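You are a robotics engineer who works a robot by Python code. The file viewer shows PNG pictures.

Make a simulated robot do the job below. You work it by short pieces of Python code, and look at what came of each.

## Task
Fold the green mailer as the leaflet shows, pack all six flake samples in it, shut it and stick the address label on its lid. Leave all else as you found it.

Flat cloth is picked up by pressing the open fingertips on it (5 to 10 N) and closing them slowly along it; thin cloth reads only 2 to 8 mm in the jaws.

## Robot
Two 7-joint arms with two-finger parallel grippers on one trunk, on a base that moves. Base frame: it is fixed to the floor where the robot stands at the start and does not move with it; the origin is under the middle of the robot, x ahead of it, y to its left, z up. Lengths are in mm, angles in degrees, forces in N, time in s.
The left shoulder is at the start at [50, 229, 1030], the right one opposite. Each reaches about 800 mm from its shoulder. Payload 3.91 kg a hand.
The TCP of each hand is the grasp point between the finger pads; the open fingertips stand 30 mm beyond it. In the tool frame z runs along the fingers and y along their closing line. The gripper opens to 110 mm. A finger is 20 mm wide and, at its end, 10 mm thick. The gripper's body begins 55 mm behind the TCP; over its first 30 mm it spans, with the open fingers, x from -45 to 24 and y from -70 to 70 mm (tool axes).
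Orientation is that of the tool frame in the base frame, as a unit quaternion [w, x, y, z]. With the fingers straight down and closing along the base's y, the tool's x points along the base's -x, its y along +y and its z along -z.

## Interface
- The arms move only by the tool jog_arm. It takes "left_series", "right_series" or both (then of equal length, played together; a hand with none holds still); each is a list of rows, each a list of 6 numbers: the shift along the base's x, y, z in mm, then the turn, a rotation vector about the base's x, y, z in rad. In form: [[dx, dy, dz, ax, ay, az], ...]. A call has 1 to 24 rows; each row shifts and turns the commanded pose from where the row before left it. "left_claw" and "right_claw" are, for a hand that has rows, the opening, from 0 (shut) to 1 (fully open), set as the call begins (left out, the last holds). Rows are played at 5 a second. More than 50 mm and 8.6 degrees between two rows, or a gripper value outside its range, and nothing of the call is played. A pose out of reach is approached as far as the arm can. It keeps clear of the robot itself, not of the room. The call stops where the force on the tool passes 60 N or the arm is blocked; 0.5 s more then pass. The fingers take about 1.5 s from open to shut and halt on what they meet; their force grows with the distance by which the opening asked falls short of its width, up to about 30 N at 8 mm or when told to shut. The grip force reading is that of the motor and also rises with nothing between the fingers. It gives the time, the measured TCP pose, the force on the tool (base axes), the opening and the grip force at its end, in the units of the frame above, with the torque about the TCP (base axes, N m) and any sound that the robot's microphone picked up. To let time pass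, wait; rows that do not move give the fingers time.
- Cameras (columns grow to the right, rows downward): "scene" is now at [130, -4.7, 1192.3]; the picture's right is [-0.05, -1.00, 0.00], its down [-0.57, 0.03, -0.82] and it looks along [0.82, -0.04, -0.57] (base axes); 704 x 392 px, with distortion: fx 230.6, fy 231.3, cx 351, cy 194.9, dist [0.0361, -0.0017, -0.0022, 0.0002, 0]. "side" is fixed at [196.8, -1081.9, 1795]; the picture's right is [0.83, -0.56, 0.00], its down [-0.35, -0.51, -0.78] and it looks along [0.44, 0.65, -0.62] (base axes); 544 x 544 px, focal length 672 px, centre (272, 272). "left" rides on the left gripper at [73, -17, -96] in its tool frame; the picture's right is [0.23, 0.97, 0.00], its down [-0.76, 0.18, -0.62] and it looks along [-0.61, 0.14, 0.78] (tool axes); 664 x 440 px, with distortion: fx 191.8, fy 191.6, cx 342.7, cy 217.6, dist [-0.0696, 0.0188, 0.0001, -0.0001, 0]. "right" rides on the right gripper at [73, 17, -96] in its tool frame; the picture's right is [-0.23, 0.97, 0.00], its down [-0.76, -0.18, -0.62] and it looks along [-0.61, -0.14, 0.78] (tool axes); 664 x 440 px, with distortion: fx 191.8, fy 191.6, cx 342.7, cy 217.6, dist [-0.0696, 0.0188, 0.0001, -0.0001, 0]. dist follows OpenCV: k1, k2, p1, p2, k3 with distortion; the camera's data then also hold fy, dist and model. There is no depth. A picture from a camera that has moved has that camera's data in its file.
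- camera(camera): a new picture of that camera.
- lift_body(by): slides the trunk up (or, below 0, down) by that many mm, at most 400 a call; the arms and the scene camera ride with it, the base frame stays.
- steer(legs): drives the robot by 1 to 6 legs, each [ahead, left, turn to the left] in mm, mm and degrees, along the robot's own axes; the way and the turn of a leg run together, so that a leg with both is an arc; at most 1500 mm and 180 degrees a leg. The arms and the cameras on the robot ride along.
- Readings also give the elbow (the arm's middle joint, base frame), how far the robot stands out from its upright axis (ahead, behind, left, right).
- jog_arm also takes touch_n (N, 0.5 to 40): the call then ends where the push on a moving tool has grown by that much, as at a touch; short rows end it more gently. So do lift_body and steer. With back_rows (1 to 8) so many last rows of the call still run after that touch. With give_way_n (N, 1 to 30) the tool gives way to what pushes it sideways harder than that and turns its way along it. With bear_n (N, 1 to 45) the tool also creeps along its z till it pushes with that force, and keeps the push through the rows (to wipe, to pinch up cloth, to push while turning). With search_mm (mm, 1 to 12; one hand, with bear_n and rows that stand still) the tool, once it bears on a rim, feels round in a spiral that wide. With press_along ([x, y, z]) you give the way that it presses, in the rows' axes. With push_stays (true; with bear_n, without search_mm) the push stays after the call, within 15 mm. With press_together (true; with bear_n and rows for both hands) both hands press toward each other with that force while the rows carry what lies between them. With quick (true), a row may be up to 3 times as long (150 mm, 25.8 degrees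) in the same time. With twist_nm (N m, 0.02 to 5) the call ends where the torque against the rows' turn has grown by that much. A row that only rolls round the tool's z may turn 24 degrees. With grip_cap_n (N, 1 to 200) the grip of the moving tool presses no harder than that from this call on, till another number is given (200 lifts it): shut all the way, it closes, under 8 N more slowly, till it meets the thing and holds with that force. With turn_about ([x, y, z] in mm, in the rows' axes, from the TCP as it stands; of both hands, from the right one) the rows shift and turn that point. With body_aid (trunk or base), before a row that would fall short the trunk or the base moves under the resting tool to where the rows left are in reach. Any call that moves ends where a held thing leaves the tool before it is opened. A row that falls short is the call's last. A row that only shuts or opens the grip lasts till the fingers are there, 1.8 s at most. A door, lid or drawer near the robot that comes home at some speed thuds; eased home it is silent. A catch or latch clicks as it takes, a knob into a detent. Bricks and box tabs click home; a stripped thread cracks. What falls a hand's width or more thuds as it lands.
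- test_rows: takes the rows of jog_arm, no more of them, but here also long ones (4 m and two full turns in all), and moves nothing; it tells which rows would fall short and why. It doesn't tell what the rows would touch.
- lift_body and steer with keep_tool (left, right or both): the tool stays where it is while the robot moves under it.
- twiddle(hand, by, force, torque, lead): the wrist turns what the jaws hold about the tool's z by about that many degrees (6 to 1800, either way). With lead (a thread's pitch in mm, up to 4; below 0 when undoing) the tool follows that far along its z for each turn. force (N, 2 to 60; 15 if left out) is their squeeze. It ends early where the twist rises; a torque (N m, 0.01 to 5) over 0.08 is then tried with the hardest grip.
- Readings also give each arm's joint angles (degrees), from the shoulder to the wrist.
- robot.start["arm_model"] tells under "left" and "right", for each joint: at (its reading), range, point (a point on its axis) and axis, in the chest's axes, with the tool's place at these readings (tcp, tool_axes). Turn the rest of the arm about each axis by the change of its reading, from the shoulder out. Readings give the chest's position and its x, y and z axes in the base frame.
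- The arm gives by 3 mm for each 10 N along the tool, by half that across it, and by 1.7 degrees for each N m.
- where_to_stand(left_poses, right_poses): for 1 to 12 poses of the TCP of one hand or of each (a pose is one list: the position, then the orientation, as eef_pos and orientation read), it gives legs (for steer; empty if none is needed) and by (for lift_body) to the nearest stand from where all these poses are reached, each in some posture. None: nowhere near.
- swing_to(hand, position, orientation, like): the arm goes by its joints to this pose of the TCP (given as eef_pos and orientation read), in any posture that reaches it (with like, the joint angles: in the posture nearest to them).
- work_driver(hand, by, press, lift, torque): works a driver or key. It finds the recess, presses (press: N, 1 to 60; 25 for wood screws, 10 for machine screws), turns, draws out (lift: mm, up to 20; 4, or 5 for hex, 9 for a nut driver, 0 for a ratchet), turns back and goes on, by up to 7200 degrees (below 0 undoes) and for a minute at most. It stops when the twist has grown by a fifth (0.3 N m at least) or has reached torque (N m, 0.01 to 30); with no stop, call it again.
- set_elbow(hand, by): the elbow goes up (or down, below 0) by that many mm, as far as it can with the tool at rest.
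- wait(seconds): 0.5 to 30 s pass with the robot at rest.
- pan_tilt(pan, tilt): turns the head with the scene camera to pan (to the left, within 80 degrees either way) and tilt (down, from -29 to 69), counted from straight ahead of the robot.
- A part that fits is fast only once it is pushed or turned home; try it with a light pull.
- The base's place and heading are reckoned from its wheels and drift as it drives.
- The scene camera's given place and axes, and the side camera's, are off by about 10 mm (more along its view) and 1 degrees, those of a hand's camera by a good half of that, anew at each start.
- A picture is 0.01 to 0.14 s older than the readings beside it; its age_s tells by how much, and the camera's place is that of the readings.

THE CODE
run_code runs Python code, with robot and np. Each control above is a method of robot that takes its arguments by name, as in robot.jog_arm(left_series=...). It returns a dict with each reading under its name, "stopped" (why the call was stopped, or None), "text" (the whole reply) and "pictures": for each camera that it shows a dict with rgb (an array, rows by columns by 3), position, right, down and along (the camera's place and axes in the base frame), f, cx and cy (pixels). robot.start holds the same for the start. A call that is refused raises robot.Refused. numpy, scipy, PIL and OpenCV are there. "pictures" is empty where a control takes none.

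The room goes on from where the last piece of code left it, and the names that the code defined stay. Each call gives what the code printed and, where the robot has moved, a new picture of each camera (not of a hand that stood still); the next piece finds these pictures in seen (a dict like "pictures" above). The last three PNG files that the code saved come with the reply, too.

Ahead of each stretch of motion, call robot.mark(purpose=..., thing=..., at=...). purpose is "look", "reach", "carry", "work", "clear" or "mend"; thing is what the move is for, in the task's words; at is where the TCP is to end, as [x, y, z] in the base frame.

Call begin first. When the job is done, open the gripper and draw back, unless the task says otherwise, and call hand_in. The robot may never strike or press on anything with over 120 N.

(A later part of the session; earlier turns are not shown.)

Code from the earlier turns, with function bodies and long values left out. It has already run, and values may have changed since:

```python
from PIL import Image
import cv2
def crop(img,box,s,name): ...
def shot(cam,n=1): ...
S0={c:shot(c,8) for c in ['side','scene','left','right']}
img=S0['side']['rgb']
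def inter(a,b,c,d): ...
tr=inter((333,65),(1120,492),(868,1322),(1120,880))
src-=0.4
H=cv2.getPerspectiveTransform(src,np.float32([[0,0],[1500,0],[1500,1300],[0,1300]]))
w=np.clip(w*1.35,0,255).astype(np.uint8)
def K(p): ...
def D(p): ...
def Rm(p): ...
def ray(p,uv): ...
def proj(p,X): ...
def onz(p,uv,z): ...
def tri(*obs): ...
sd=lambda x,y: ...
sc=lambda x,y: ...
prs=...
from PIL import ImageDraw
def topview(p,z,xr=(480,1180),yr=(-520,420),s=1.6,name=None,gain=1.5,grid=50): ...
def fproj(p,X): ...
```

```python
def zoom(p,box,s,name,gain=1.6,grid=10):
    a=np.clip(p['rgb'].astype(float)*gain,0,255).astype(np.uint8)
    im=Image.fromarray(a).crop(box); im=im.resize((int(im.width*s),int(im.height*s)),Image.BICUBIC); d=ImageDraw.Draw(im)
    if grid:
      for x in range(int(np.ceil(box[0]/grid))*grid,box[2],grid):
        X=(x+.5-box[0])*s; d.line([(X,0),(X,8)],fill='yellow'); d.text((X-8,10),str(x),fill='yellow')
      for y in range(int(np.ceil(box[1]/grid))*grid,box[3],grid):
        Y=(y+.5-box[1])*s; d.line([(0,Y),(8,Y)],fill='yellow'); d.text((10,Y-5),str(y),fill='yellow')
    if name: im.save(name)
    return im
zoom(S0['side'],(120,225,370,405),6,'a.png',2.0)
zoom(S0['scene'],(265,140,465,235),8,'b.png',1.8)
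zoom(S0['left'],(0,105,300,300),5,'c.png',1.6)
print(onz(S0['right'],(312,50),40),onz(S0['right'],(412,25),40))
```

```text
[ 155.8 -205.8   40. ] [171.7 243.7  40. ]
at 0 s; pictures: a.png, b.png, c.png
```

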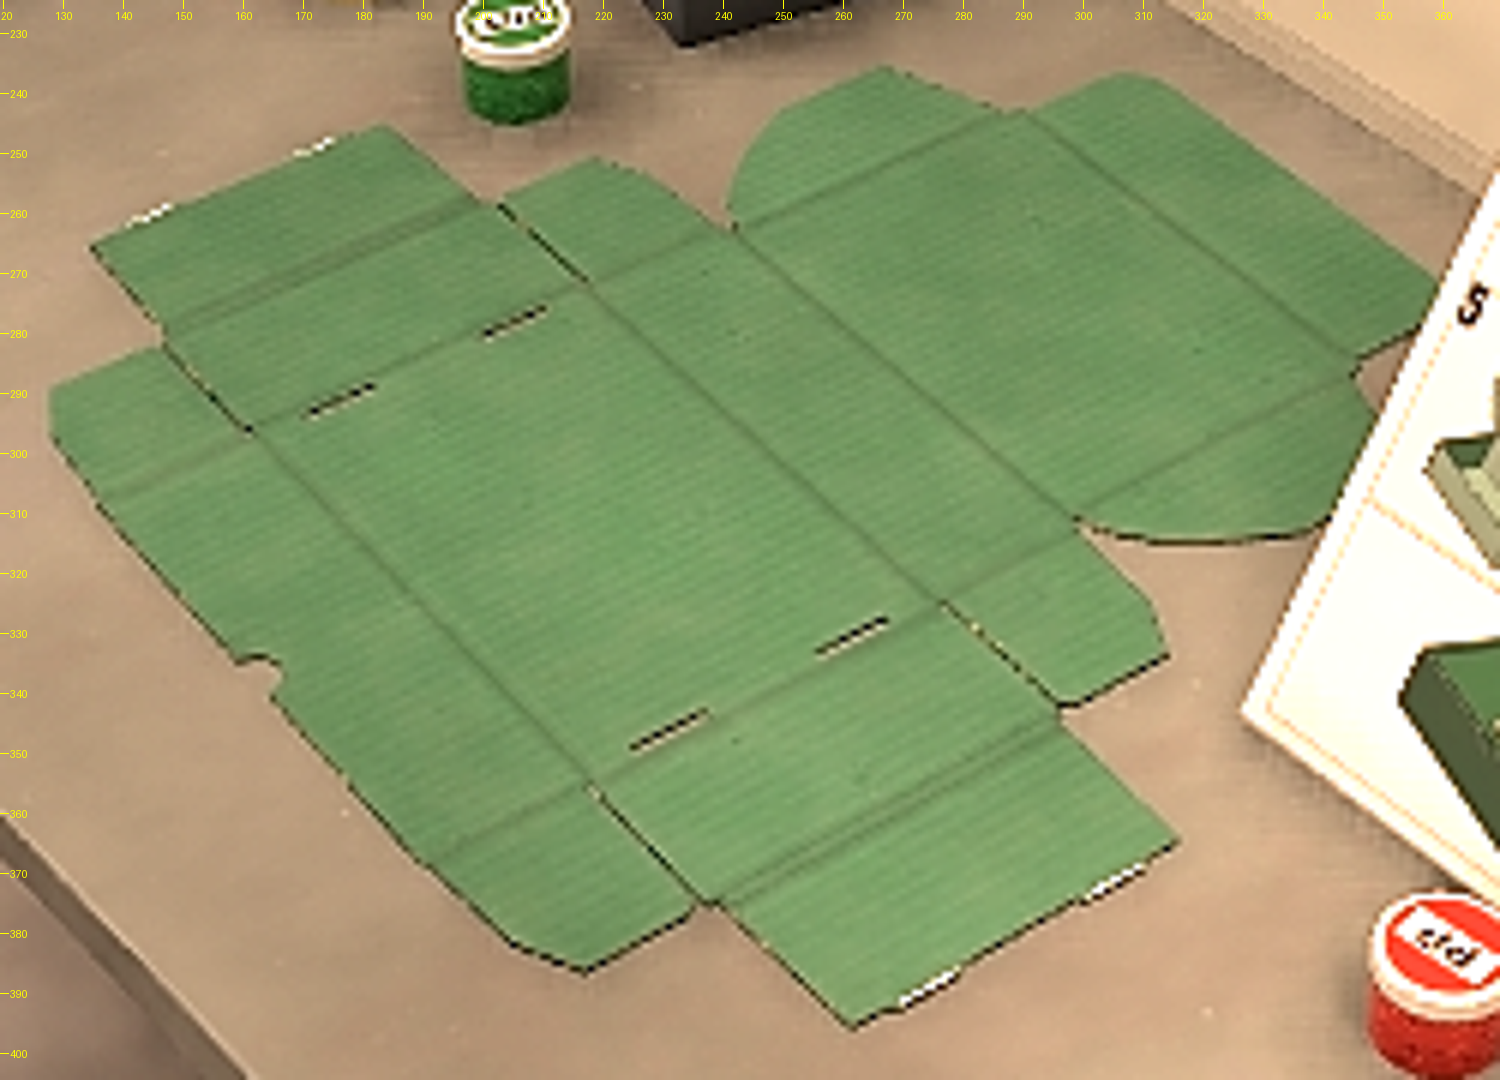

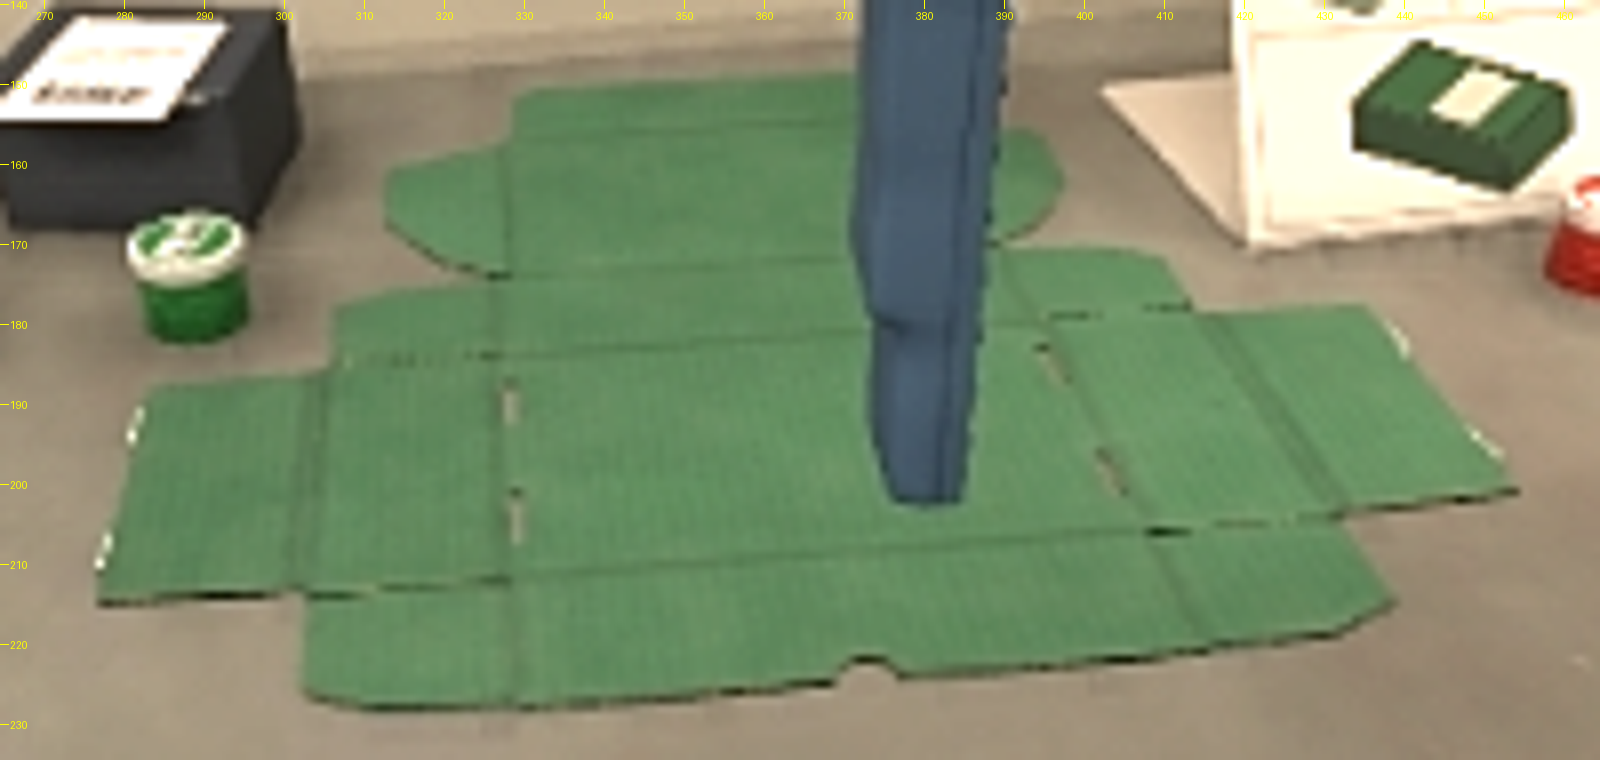

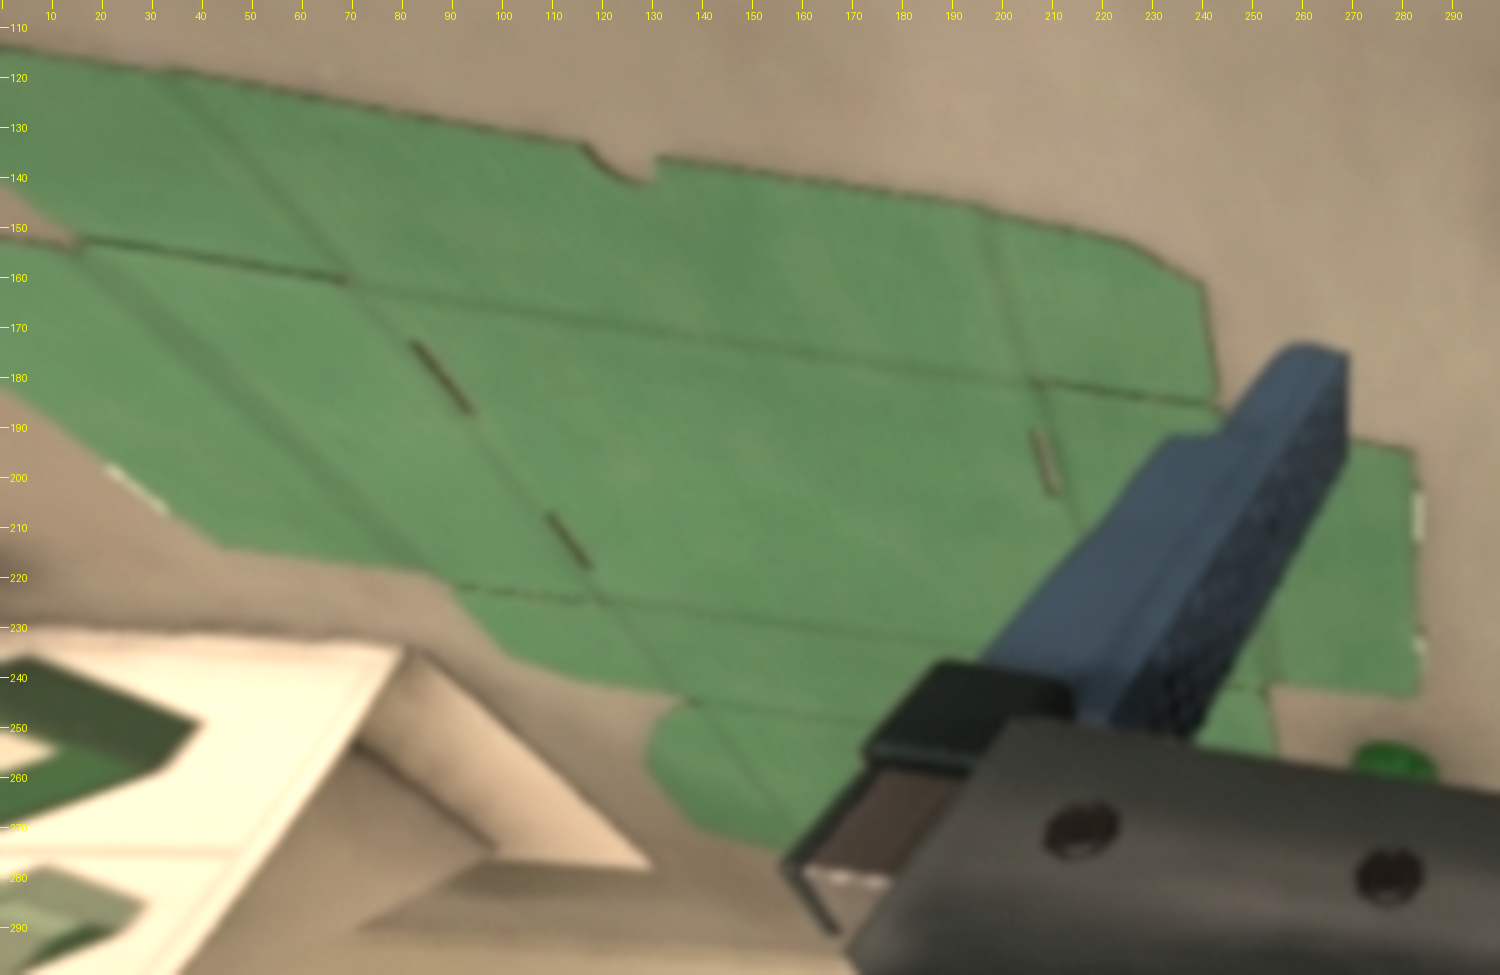

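```python
from scipy.spatial.transform import Rotation as Rot
from scipy.optimize import least_squares
zoom(S0['right'],(280,195,460,285),8,'a.png',1.6)
def Z(o,s): return lambda x,y:(o[0]+x/s-0.5,o[1]+y/s-0.5)
a=Z((120,225),6);b=Z((265,140),8);c=Z((0,105),5)
obs0={'side':dict(FL=a(250,432),BL=a(588,283),BR=a(942,602),FR=a(590,785),sLF=a(342,400),sLB=a(514,323),sRB=a(852,637),sRF=a(668,730),iLF=a(89,247),iLB=a(385,124),iRF=a(851,1028),iRB=a(1180,841),wL=a(97,505),wR=a(428,868),hL=a(733,228),hR=a(1077,518),tL=a(1022,110),tR=a(1355,368)),
'scene':dict(FL=b(511,579),BL=b(500,355),BR=b(1047,320),FR=b(1147,531),sLF=b(517,517),sLB=b(510,400),sRB=b(1052,362),sRF=b(1112,472),iLF=b(97,603),iLB=b(147,388),iRF=b(1519,489),iRB=b(1366,306),wL=b(518,706),wR=b(1208,648),hL=b(510,275),tL=b(511,143)),
'left':dict(FL=c(1030,380),FR=c(348,281),BR=c(598,600),sLF=c(1046,463),sRF=c(442,378),sRB=c(569,541),iLF=c(1414,452),iLB=c(1420,697),iRB=c(222,546),wL=c(982,208),wR=c(165,68),hR=c(700,703))}
```

```text
at 0 s; pictures: a.png
```

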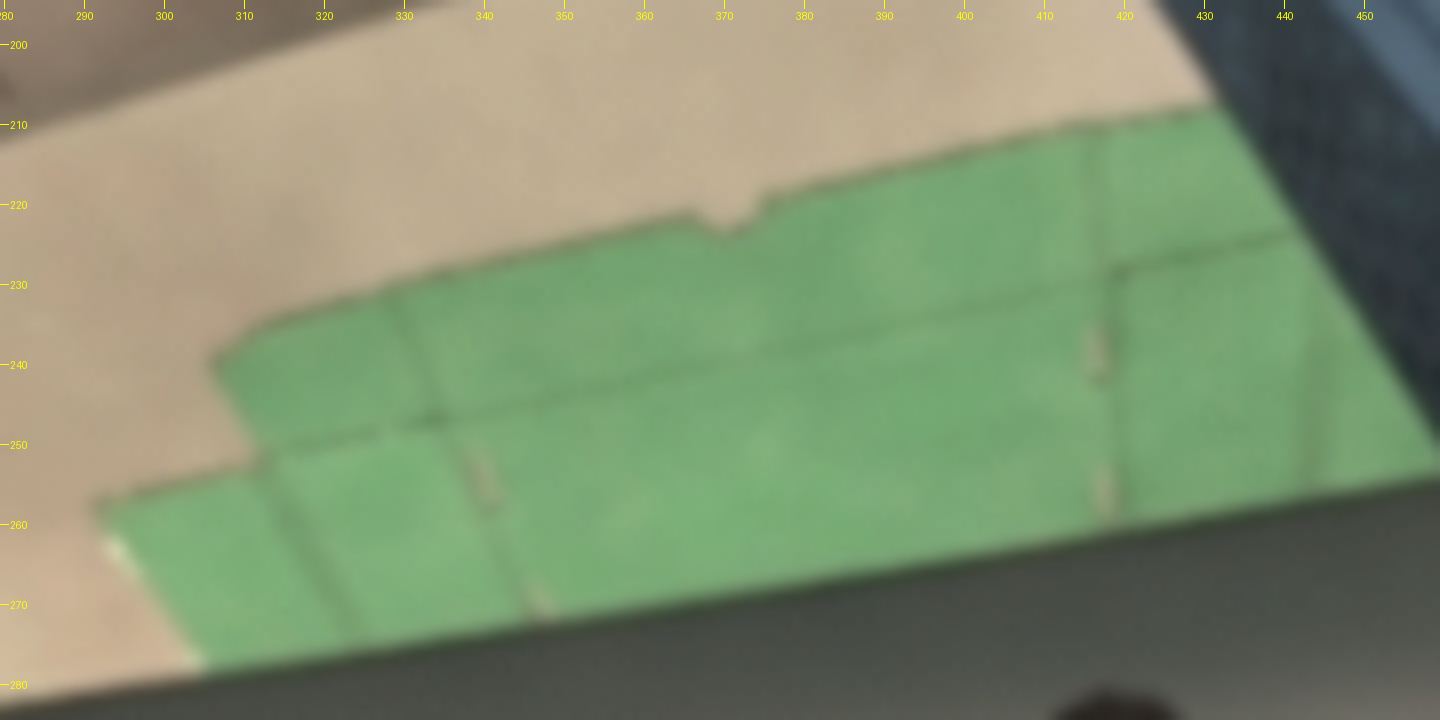

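```python
d_=Z((280,195),8)
obs0['right']=dict(FL=d_(1108,273),FR=d_(440,418),sLF=d_(1097,352),sRF=d_(485,480),iRF=d_(90,503),wL=d_(1092,125),wR=d_(392,288))
def corr(p,e):
    q=dict(p); R=Rm(p); q['position']=p['position']+R.T@e[:3]
    R2=Rot.from_rotvec(np.radians(e[3:])).as_matrix()@R
    q['right'],q['down'],q['along']=R2; return q
def bl(m):
    a,b,h,su,sv,iu,iv,lv,ll,hb,zi,zw,zh,zt=m
    return dict(FL=(-a,b,0),BL=(a,b,0),BR=(a,-b,0),FR=(-a,-b,0),sLF=(-su,sv,0),sLB=(su,sv,0),sRB=(su,-sv,0),sRF=(-su,-sv,0),
     iLF=(-iu,iv,zi),iLB=(iu,iv,zi),iRF=(-iu,-iv,zi),iRB=(iu,-iv,zi),wL=(-a-h,b-1.5,zw),wR=(-a-h,-b+1.5,zw),hL=(a+hb,lv,zh),hR=(a+hb,-lv,zh),tL=(a+hb+ll,lv,zt),tR=(a+hb+ll,-lv,zt))
cams=['side','scene','left','right']
sig={'side':(10,10,15,1,1,1),'scene':(10,10,15,1,1,1),'left':(3,3,5,.4,.4,.4),'right':(3,3,5,.4,.4,.4)}
def res(x):
    c=x[:3];R=Rot.from_euler('z',x[3],degrees=True).as_matrix();M=bl(x[4:18]);r=[]
    for i,k in enumerate(cams):
        e=x[18+6*i:24+6*i];q=corr(S0[k],e)
        ks=list(obs0[k]);X=np.array([M[j] for j in ks])@R.T+c
        r+=list(((fproj(q,X)-np.array([obs0[k][j] for j in ks]))/0.4).ravel()); r+=list(e/np.array(sig[k]))
    return np.array(r)
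x0=np.r_[735,-73,782,3,76,116,68,40,112,71,262,109,146,68,0,0,0,0,np.zeros(24)]
s=least_squares(res,x0);sdv=np.sqrt(np.diag(np.linalg.inv(s.jac.T@s.jac)))
print(s.x[:4],sdv[:4]);print(dict(zip('a,b,h,su,sv,iu,iv,lv,ll,hb,zi,zw,zh,zt'.split(','),zip(s.x[4:18].round(1),sdv[4:18].round(1)))));print(s.x[18:].reshape(4,6),np.sqrt(np.mean(s.fun**2)))
E={k:s.x[18+6*i:24+6*i] for i,k in enumerate(cams)}
for k,(a,b) in prs.items(): print(k,*tri((corr(S0['side'],E['side']),a),(corr(S0['scene'],E['scene']),b)))
```

```text
[737.7 -79.1 784.8   3. ] [4.6 3.1 4.6 0.2]
{'a': (np.float64(77.2), np.float64(0.8)), 'b': (np.float64(118.6), np.float64(1.0)), 'h': (np.float64(65.5), np.float64(0.7)), 'su': (np.float64(40.0), np.float64(0.5)), 'sv': (np.float64(113.7), np.float64(1.0)), 'iu': (np.float64(70.2), np.float64(0.8)), 'iv': (np.float64(262.3), np.float64(2.2)), 'lv': (np.float64(109.4), np.float64(1.0)), 'll': (np.float64(145.4), np.float64(1.9)), 'hb': (np.float64(68.9), np.float64(1.0)), 'zi': (np.float64(-1.4), np.float64(0.5)), 'zw': (np.float64(-1.5), np.float64(0.5)), 'zh': (np.float64(-0.8), np.float64(0.8)), 'zt': (np.float64(-2.2), np.float64(1.4))}
[[ 8.2  2.6 -0.8 -0.1  0.1  0.1]
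 [ 1.3 -4.7  0.1 -0.3 -0.1 -0.9]
 [ 1.2 -1.1 -7.9 -0.1  0.4 -0. ]
 [ 0.6  0.4  7.2 -0.1 -0.4 -0.5]] 0.7803944096198133
Lfront [655.4 180.6 781.5] [0.6, 0.6]
Lback [797.6 188.5 781.7] [1.9, 1.9]
Rfront [ 682.7 -343.8  783.2] [0.0, 0.0]
Rback [ 819.8 -338.7  784.5] [0.4, 0.4]
notch [600.3 -85.5 787.1] [0.8, 0.8]
white [525.2 249.8 819.3] [0.3, 0.3]
yellow [840.1 299.8 820.8] [0.3, 0.3]
green [851.8 174.6 822. ] [0.2, 0.2]
red [ 843.  -448.6  820.8] [0.6, 0.6]
blue [999.7 361.8 820.8] [1.2, 1.2]
lab1 [907.7 264.9 854.4] [0.6, 0.6]
lab2 [894.2 185.6 858.4] [0.2, 0.2]
lab3 [1010.2  174.9  856.7] [0.7, 0.7]
lab4 [1018.   248.4  857.7] [0.8, 0.8]
at 0 s; pictures: none, as the robot has not moved
```

```python
from scipy.spatial.transform import Slerp
ST=dict(robot.start)
def upd(r):
    for k,v in r.items():
        if k not in('pictures','text'): ST[k]=v
    return r
def q2R(q): return Rot.from_quat([q[1],q[2],q[3],q[0]])
def R2q(R): x=R.as_quat(); return [float(x[3]),float(x[0]),float(x[1]),float(x[2])]
Rz=lambda a:Rot.from_euler('z',a,degrees=True); Ry=lambda a:Rot.from_euler('y',a,degrees=True); Rx=lambda a:Rot.from_euler('x',a,degrees=True)
R0=q2R([0,0,1,0])
BOX=dict(c=np.array([737.7,-79.1,783.]),yaw=3.0)
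def W(u,v,h=0): return BOX['c']+Rz(BOX['yaw']).apply([u,v,h])
def B(p): return Rz(-BOX['yaw']).apply(np.array(p,float)-BOX['c'])
def Wd(d): return Rz(BOX['yaw']).apply(d)
def Bd(d): return Rz(-BOX['yaw']).apply(d)
def ori(psi,fwd=0,lft=0):
    # fwd: fingers point toward +u by that angle; lft: fingers point toward +v
    return Rz(BOX['yaw'])*Rx(lft)*Ry(-fwd)*Rz(psi)*R0
def pose(h): return np.array(ST[h+'_eef_pos'],float),q2R(ST[h+'_orientation'])
AM=robot.start['arm_model']
def fk(h,q):
    m=AM[h];R=np.eye(3);t=np.zeros(3);pts=[]
    for i in range(7):
        p=np.array(m['point'][i]);pts.append(R@p+t)
        Ri=Rot.from_rotvec(np.array(m['axis'][i])*np.radians(q[i]-m['at'][i])).as_matrix()
        t=R@(p-Ri@p)+t;R=R@Ri
    return R@np.array(m['tcp'])+t,R@np.array(m['tool_axes']).T,pts
def ik(h,p,R,chest=None,head=None,q0=None):
    if chest is None: chest=np.array(ST['chest position']);head=ST['robot x, y, heading'][2]
    pc=Rz(-head).apply(p-np.array(chest));Rc=(Rz(-head)*R).as_matrix()
    q0=np.array(ST[h+'_joint angles'] if q0 is None else q0,float);lo,hi=np.array(AM[h]['range']).T
    def f(q):
        a,b,_=fk(h,q);return np.r_[a-pc,200*Rot.from_matrix(b@Rc.T).as_rotvec(),0.01*(q-q0)]
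    s=least_squares(f,np.clip(q0,lo+3,hi-3),bounds=(lo+2,hi-2))
    return s.x,np.linalg.norm(s.fun[:6]),Rz(head).apply(fk(h,s.x)[2][3])+chest
for X in (240,300):
  ch=np.array([X,-79-(738-X)*0.0524,1030])
  for nm,h,p,R in [('front0','right',W(-90,-90,30),ori(-90,2)),('front1','right',W(-10,-90,80),ori(-90,2)),('hold','left',W(10,70,30),ori(0)),('lidR','right',W(235,-122,30),ori(-90)),('lidR-90','right',W(145,-122,30),ori(-90)),('side','right',W(0,-207,30),ori(0)),('side','right',W(0,-207,30),ori(-180))]:
    print(X,nm,*ik(h,p,R,ch,3))
tf=corr(S0['side'],E['side']);print('table edge',[B(onz(tf,sd(*p),783)) for p in [(10,520),(300,830),(640,1180)]])
```

```text
240 front0 [  96.    31.8 -102.   110.9  -90.3   79.6  -11.2] 0.004697690325854961 [ 582.1 -463.2 1054.5]
240 front1 [ 103.2   26.  -103.7   91.6  -80.1   81.1  -26.4] 0.0033001785425835605 [ 588.5 -434.6 1090.8]
240 hold [  87.    21.2  -90.6   82.2  -92.5   88.  -118.9] 0.0012951735470538687 [ 568.4  235.1 1014.4]
240 lidR [ 87.   -5.2 -86.4   7.5 -95.   76.2 -77.2] 58.982605509058295 [ 605.6 -267.2 1015.4]
240 lidR-90 [  90.7    2.1 -104.9   25.8  -76.3   84.2  -67. ] 0.012754262852059675 [ 611.6 -306.8 1028.6]
240 side [  95.7   41.9 -102.9   92.8  -86.1   80.8 -129.9] 0.001605200172529588 [ 554.7 -510.8 1049.8]
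240 side [ 156.7  -21.  -145.   142.  -134.4   28.4 -170. ] 244.79114661093504 [ 423.4 -202.8 1285.5]
300 front0 [  94.4   34.1 -100.1  123.5  -93.2   81.6   -0.5] 0.005420551794722328 [ 637.1 -471.2 1046.9]
300 front1 [ 104.1   30.6 -102.6  106.4  -81.7   81.1  -15.9] 0.004048884252102719 [ 638.5 -454.7 1093.1]
300 hold [  86.4   26.4  -90.4   98.2  -93.4   88.5 -108.1] 0.002051114746629976 [ 617.3  263.9 1012.1]
300 lidR [  88.2   -6.1 -101.5    7.5  -79.2   83.7  -76.5] 15.717250819086827 [ 664.7 -259.7 1016.4]
300 lidR-90 [  95.2   17.9 -105.9   61.6  -78.7   79.9  -48. ] 0.0023491352573211206 [ 665.8 -388.9 1051.8]
300 side [  96.5   48.9 -103.1  108.3  -88.5   80.9 -121.3] 0.0018088146997390882 [ 590.7 -537.3 1050.2]
300 side [ 158.6  -21.  -145.   142.  -137.7   19.1 -170. ] 208.24159454382016 [ 474.7 -200.1 1289.7]
table edge [array([-267.8,  296.9,    0. ]), array([-248.1,  -29.6,    0. ]), array([-226.5, -316.5,    0. ])]
at 0 s; pictures: none, as the robot has not moved
```

```python
def show(r,keys=('eef_pos','force','gripper_width','grasp_force','joint angles')):
    upd(r)
    print('t',r.get('t'),'stopped',r.get('stopped'))
    for h in('left','right'):
        print(' ',h,'B',B(r[h+'_eef_pos']),'F',Bd(r[h+'_force']),'w',r[h+'_gripper_width'],'g',r[h+'_grasp_force'],'q',np.round(r[h+'_joint angles']).astype(int).tolist())
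    for l in r['text'].split('\n'):
        if not l.startswith(('left_','right_','t:','trunk','robot x','stands','chest','head')): print('  |',l)
robot.mark(purpose='reach',thing='green mailer',at=[777,174,998])
r=robot.steer(legs=[[260,-95,0]]);show(r);print(r['text'])
r=robot.pan_tilt(pan=0,tilt=45);upd(r)
```

```text
t 2.2 stopped None
  left B [ 50.4 253.5 214.3] F [0.  0.7 0.3] w 109.8 g 0.1 q [105, 44, -84, 79, -82, 108, -142]
  right B [-148.7 -109.   295.2] F [-0.3  0.1  0.1] w 110.1 g 0.1 q [123, 34, -82, 108, -55, 105, -99]
t: 2.2
left_eef_pos: [774.8, 176.7, 997.3]
left_orientation: [-0.001, -0.002, 1.0, 0.0]
left_force: [0.0, 0.7, 0.3]
left_torque: [-0.01, 0.01, 0.01]
left_gripper_width: 109.8
left_grasp_force: 0.1
left_joint angles: [105.0, 43.5, -84.2, 79.4, -81.9, 107.7, -142.1]
left_elbow: [536.1, 334.6, 1093.2]
right_eef_pos: [594.9, -195.7, 1078.2]
right_orientation: [0.0, -0.002, 1.0, 0.0]
right_force: [-0.3, 0.1, 0.1]
right_torque: [0.04, 0.04, -0.03]
right_gripper_width: 110.1
right_grasp_force: 0.1
right_joint angles: [122.7, 33.7, -81.5, 107.6, -54.9, 105.4, -99.2]
right_elbow: [534.1, -478.5, 1175.4]
trunk travel left (down, up): [-250.0, 253.0]
robot x, y, heading: [258.0, -89.8, 0.7]
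stands out: [565.0, 295.0, 492.0, 446.0]
chest position: [258.1, -93.7, 1029.7]
chest axes: [[1.0, 0.0038, -0.0002], [-0.0038, 1.0, 0.0], [0.0002, 0.0, 1.0]]
head pan, tilt: [-2.7, 34.5]
at 3 s; pictures: scene, right, left, side
```

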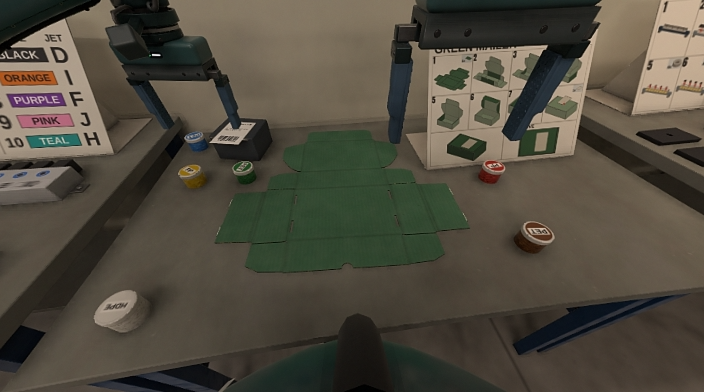

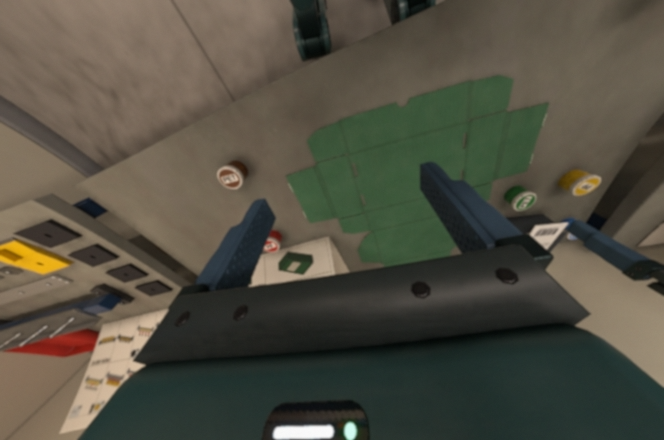

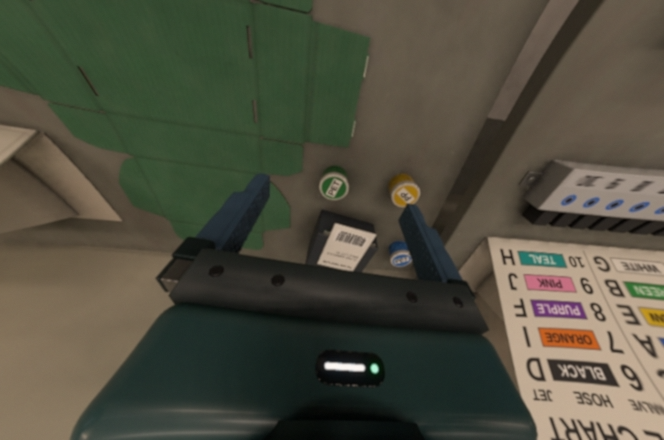

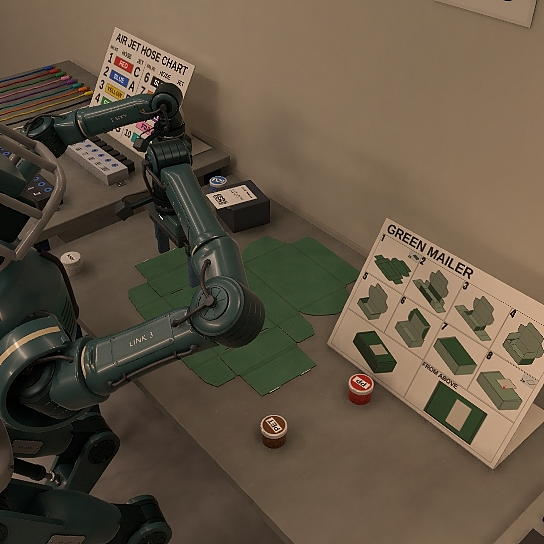

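```python
S1={c:shot(c,6) for c in cams}
def boxview(p,h=0,ur=(-170,380),vr=(-290,290),s=2.5,name=None,gain=1.6,grid=20,lines=None):
    us=np.arange(ur[1],ur[0],-1/s); vs=np.arange(vr[1],vr[0],-1/s)
    V,U=np.meshgrid(vs,us); pts=BOX['c']+Rz(BOX['yaw']).apply(np.stack([U.ravel(),V.ravel(),np.full(U.size,h)],1))
    uv=fproj(p,pts).reshape(U.shape+(2,)).astype(np.float32)
    w=np.clip(cv2.remap(p['rgb'],uv[...,0],uv[...,1],cv2.INTER_CUBIC)*float(gain),0,255).astype(np.uint8)
    im=Image.fromarray(w); d=ImageDraw.Draw(im)
    for x in range(int(np.ceil(ur[0]/grid))*grid,int(ur[1]),grid):
        d.line([(0,(ur[1]-x)*s),(12,(ur[1]-x)*s)],fill='yellow'); d.text((14,(ur[1]-x)*s-5),str(x),fill='yellow')
    for y in range(int(np.ceil(vr[0]/grid))*grid,int(vr[1]),grid):
        d.line([((vr[1]-y)*s,0),((vr[1]-y)*s,12)],fill='yellow'); d.text(((vr[1]-y)*s-10,14),str(y),fill='yellow')
    if lines:
        for L in lines: d.line([((vr[1]-q[1])*s,(ur[1]-q[0])*s) for q in L],fill='red')
    if name: im.save(name)
    return im
for k,n in zip(['scene','left','right'],'abc'): boxview(corr(S1[k],E[k]),name=n+'.png')
```

```text
at 3 s; pictures: a.png, b.png, c.png
```

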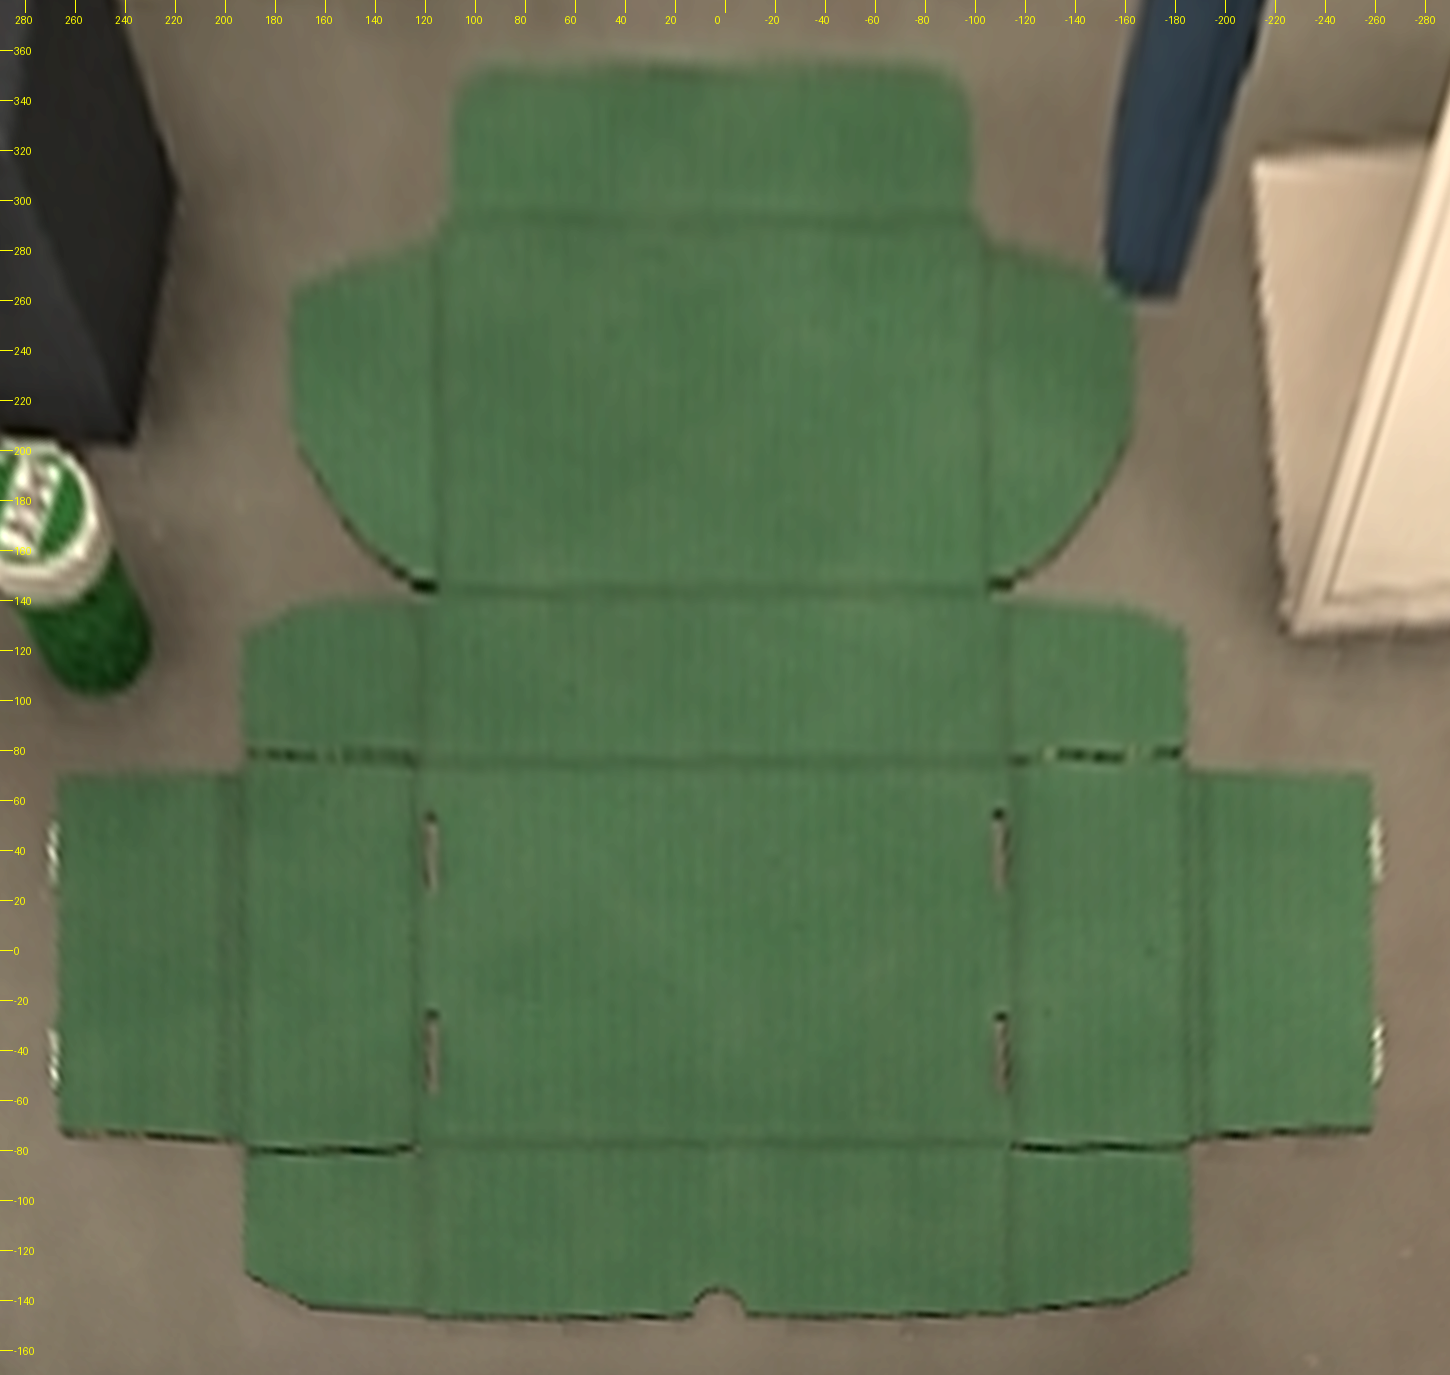

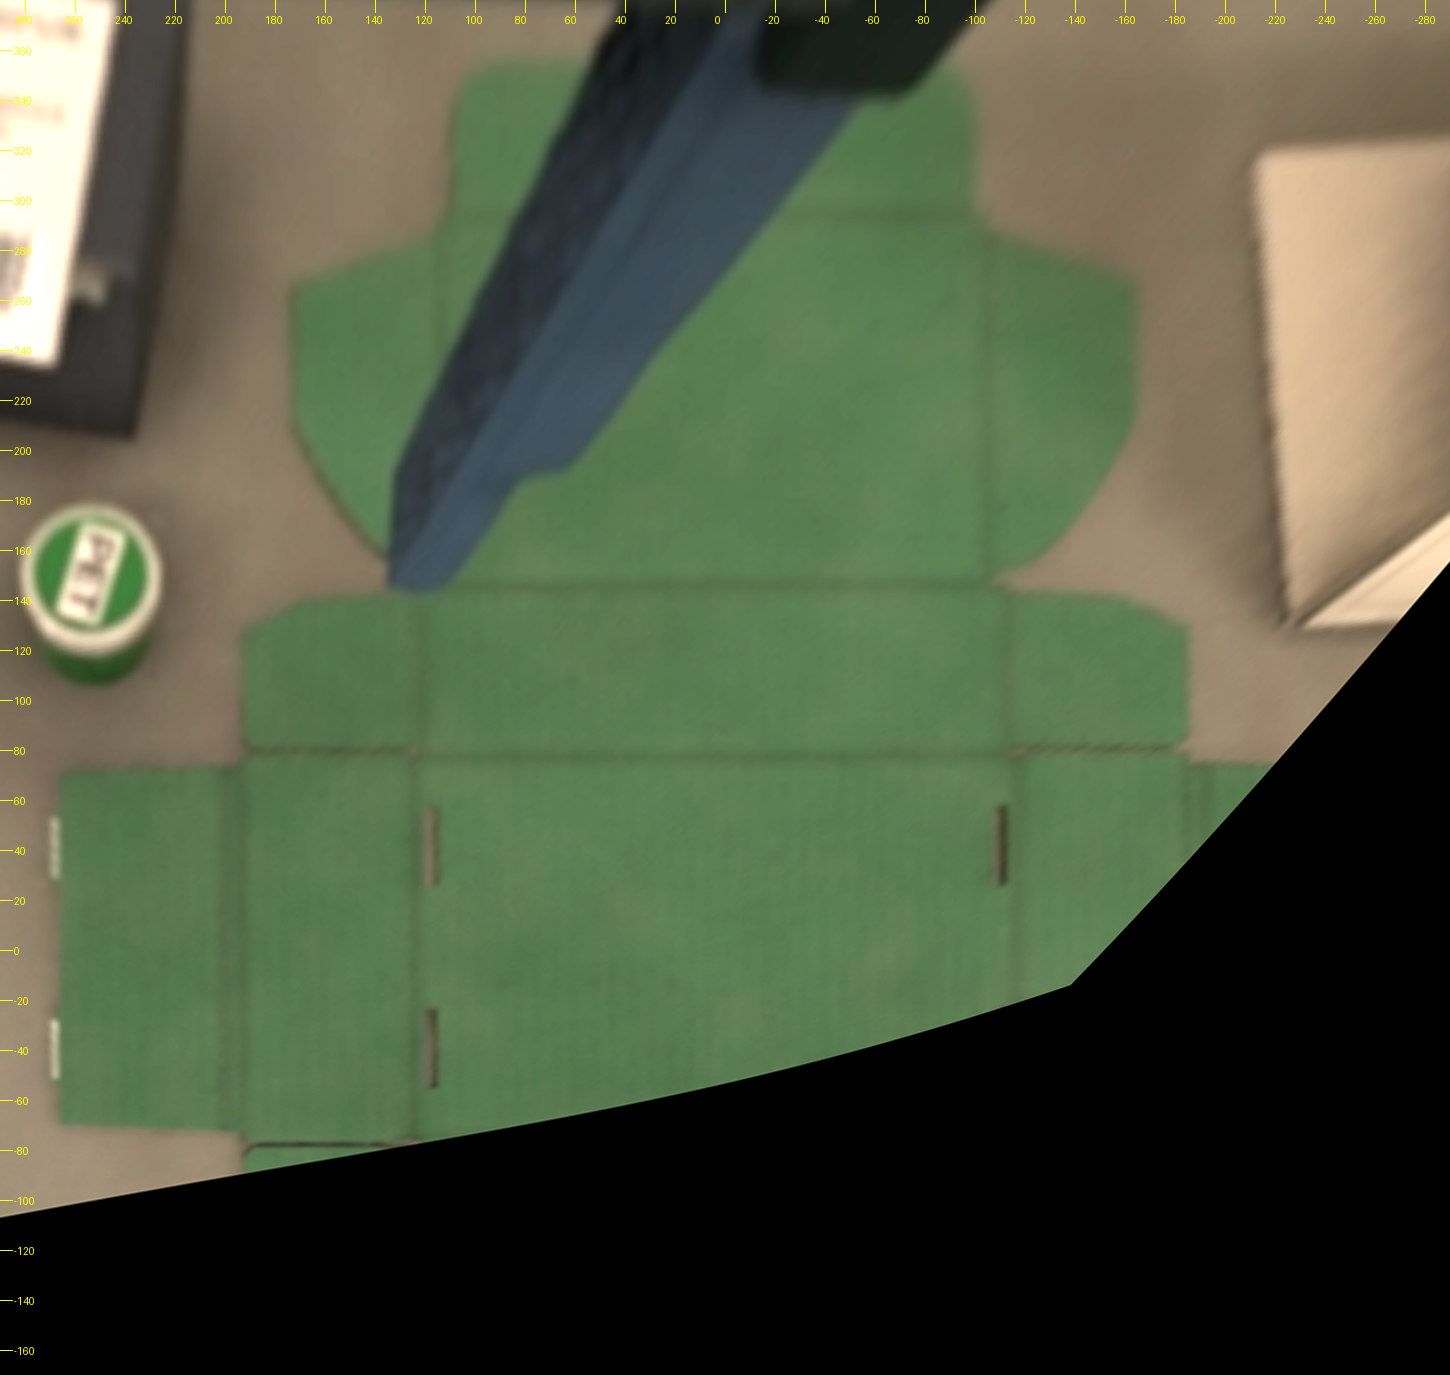

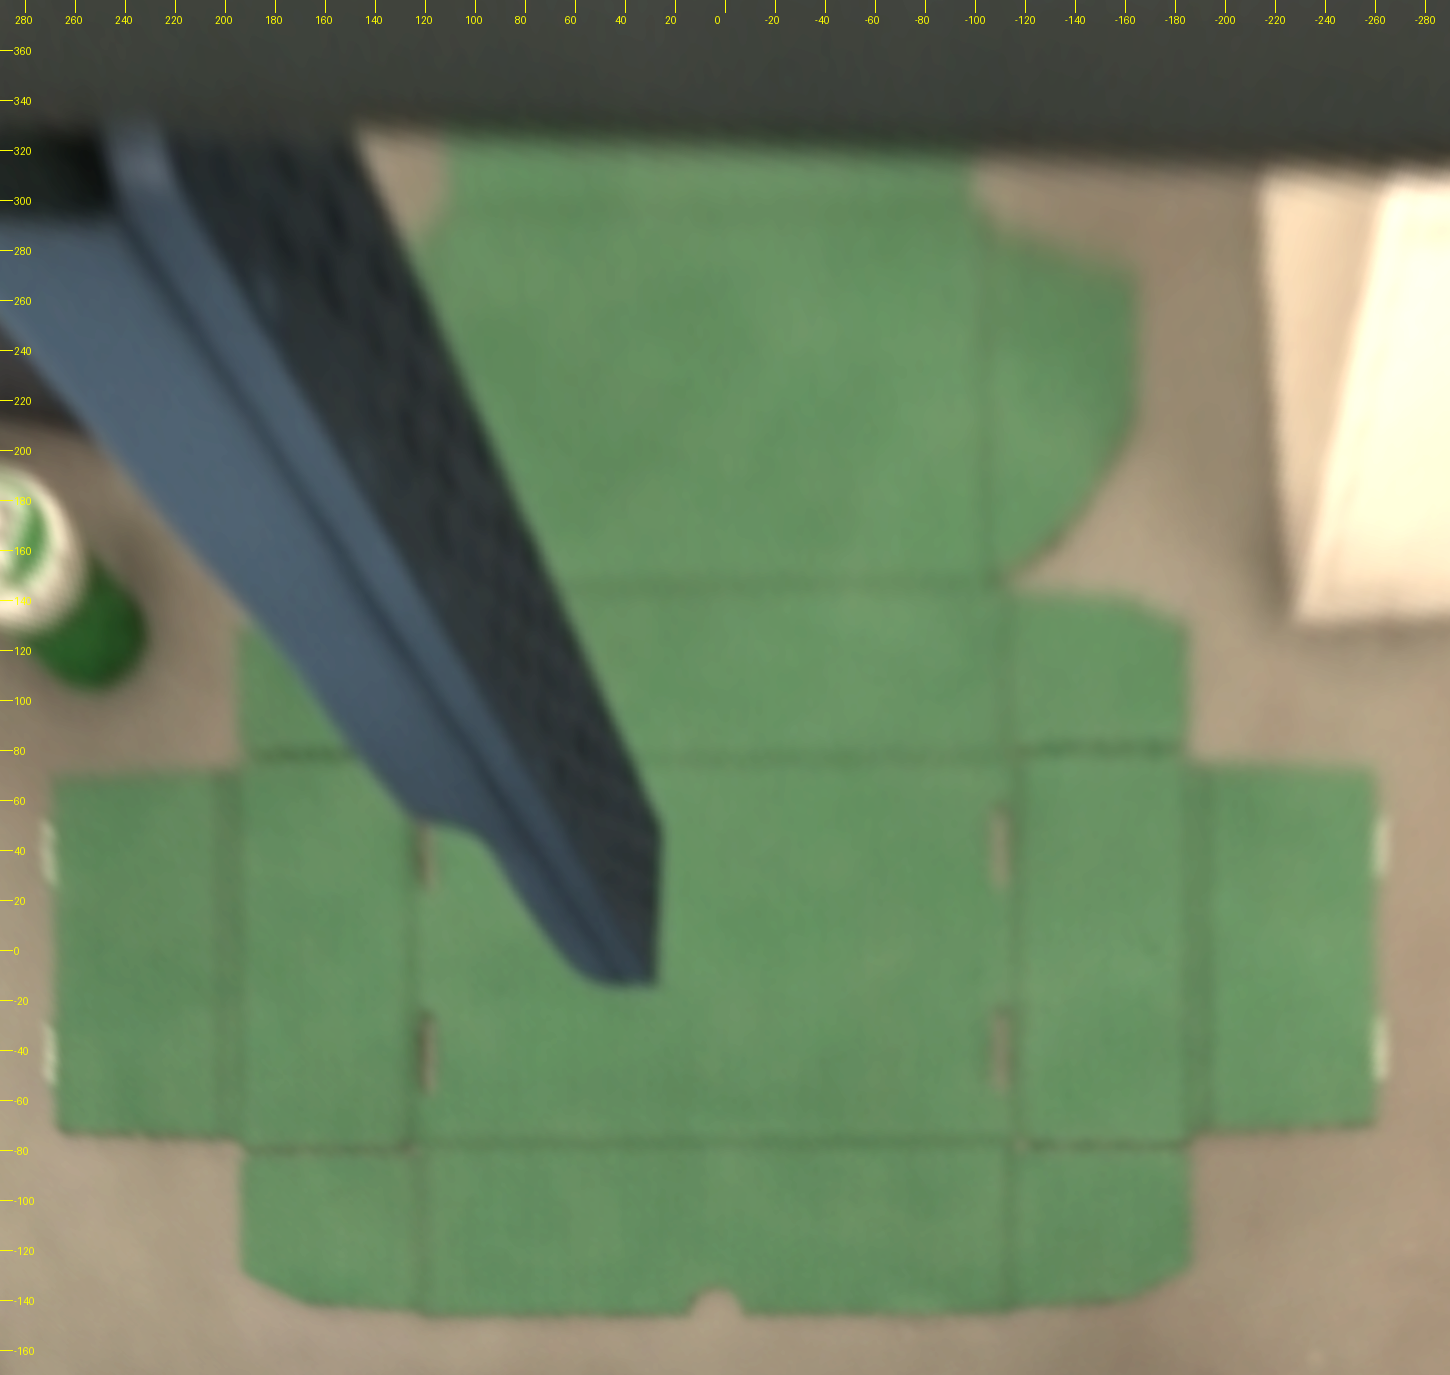

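```python
BOX['c']=W(0,3.5,0)
def rows_from(poses):
    out=[]
    for (p0,R0_),(p1,R1_) in zip(poses[:-1],poses[1:]):
        out.append([*map(float,p1-p0),*map(float,(R1_*R0_.inv()).as_rotvec())])
    return out
def dense(way,rnd=0):
    # way: list of (p,R); returns dense list, cumulative cost in rows
    P_=[];R_=[]
    for (p0,r0),(p1,r1) in zip(way[:-1],way[1:]):
        rv=(r1*r0.inv()).as_rotvec()
        for t in np.linspace(0,1,40,endpoint=False): P_.append(p0+(p1-p0)*t);R_.append(Rot.from_rotvec(rv*t)*r0)
    P_.append(np.array(way[-1][0],float));R_.append(way[-1][1])
    return np.array(P_),Rot.concatenate(R_)
def plan(way,n=None,vmax=42,wmax=7.8,ease=True):
    P_,R_=dense(way)
    ds=np.maximum(np.linalg.norm(np.diff(P_,axis=0),axis=1)/vmax,np.degrees((R_[1:]*R_[:-1].inv()).magnitude())/wmax)+1e-9
    S=np.r_[0,np.cumsum(ds)]
    need=int(np.ceil(S[-1]+(1.6 if ease else 0)-1e-6)); need=max(need,2 if ease else 1)
    if n is None: return need
    w=np.ones(n)
    if ease and n>=5: w[0]=0.5;w[-1]=0.3;w[-2]=0.7
    elif ease and n>=2: w[-1]=0.5
    t=np.r_[0,np.cumsum(w)]/w.sum()*S[-1]; t[-1]=S[-1]
    sl=Slerp(S,R_)
    return [(np.array([np.interp(x,S,P_[:,i]) for i in range(3)]),sl(min(x,S[-1]))) for x in t]
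def mk(left=None,right=None,n=None,vmax=42,wmax=7.8,ease=True):
    ways={}
    for h,wp in(('left',left),('right',right)):
        if wp is None: continue
        if isinstance(wp,tuple): wp=[wp]
        w=[pose(h)]
        for p,R in wp: w.append((np.array(p,float),R if R is not None else w[-1][1]))
        ways[h]=w
    N=max([plan(w,None,vmax,wmax,ease) for w in ways.values()]+[n or 0])
    return {h+'_series':rows_from(plan(w,N,vmax,wmax,ease)) for h,w in ways.items()}
def test(a):
    a={k:v for k,v in a.items() if k.endswith('series')}
    N=len(next(iter(a.values())))
    if N>24:
        def merge(rows):
            o=[]
            for ch in np.array_split(np.arange(N),24):
                R=Rot.identity();p=np.zeros(3)
                for i in ch: p+=rows[i][:3];R=Rot.from_rotvec(rows[i][3:])*R
                o.append([*map(float,p),*map(float,R.as_rotvec())])
            return o
        a={k:merge(v) for k,v in a.items()}
    r=robot.test_rows(**a);print(N,'rows:',r['text']);return r
def run(a,quiet=False,**kw):
    N=len(next(v for k,v in a.items() if k.endswith('series')))
    for ch in np.array_split(np.arange(N),int(np.ceil(N/24))):
        r=robot.jog_arm(**{k:[v[i] for i in ch] for k,v in a.items()},**kw);upd(r)
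        if r['stopped']: break
    if not quiet: show(r)
    return r
def rel(h,d,n=1,rv=(0,0,0)): return {h+'_series':[[*map(float,Wd(np.array(d,float)/n)),*map(float,Wd(np.radians(rv)/n))]]*n}
tf=corr(S1['side'],E['side'])
for uv in[(78,318),(70,290),(125,455),(170,525)]:
    d=ray(tf,uv);print(uv,tf['position']+d*(-94-tf['position'][1])/d[1])
a=mk(left=[(W(25,70,55),ori(0))],right=[(W(-96,-92,55),ori(-90,1.7))]);test(a);
```

```text
(78, 318) [429.6 -94.  929.4]
(70, 290) [ 427.4  -94.  1000. ]
(125, 455) [460.9 -94.  481.4]
(170, 525) [539.7 -94.  110.6]
13 rows: every row is in reach
at 3 s; pictures: scene, side
```

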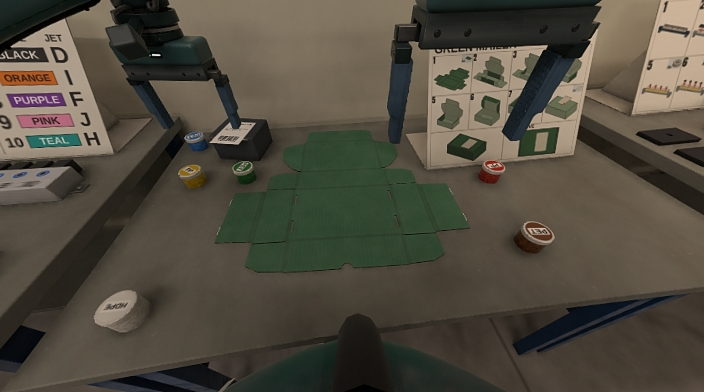

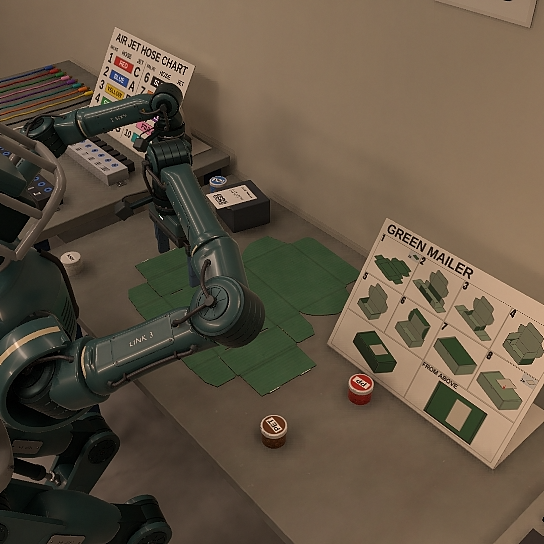

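```python
robot.mark(purpose='reach',thing='green mailer (base and front wall)',at=W(-96,-97,50).tolist())
a=mk(left=[(W(40,75,50),ori(0))],right=[(W(-96,-97,50),ori(-90,1.7))])
r=run(a,left_claw=0.36,right_claw=1.0)
```

```text
t 6.4 stopped None
  left B [40.7 74.9 50.5] F [-0.4 -0.3  0.1] w 40.1 g 0.1 q [93, 24, -96, 83, -87, 86, -119]
  right B [-96.1 -97.1  49.8] F [-0.6  0.   0.1] w 110.1 g 0.1 q [107, 30, -110, 115, -83, 73, -11]
  | left joints allow a turn about the tool's z of: [50.0, -290.0]
  | right joints allow a turn about the tool's z of: [200.0, -160.0]
at 6 s; pictures: scene, right, left, side
```

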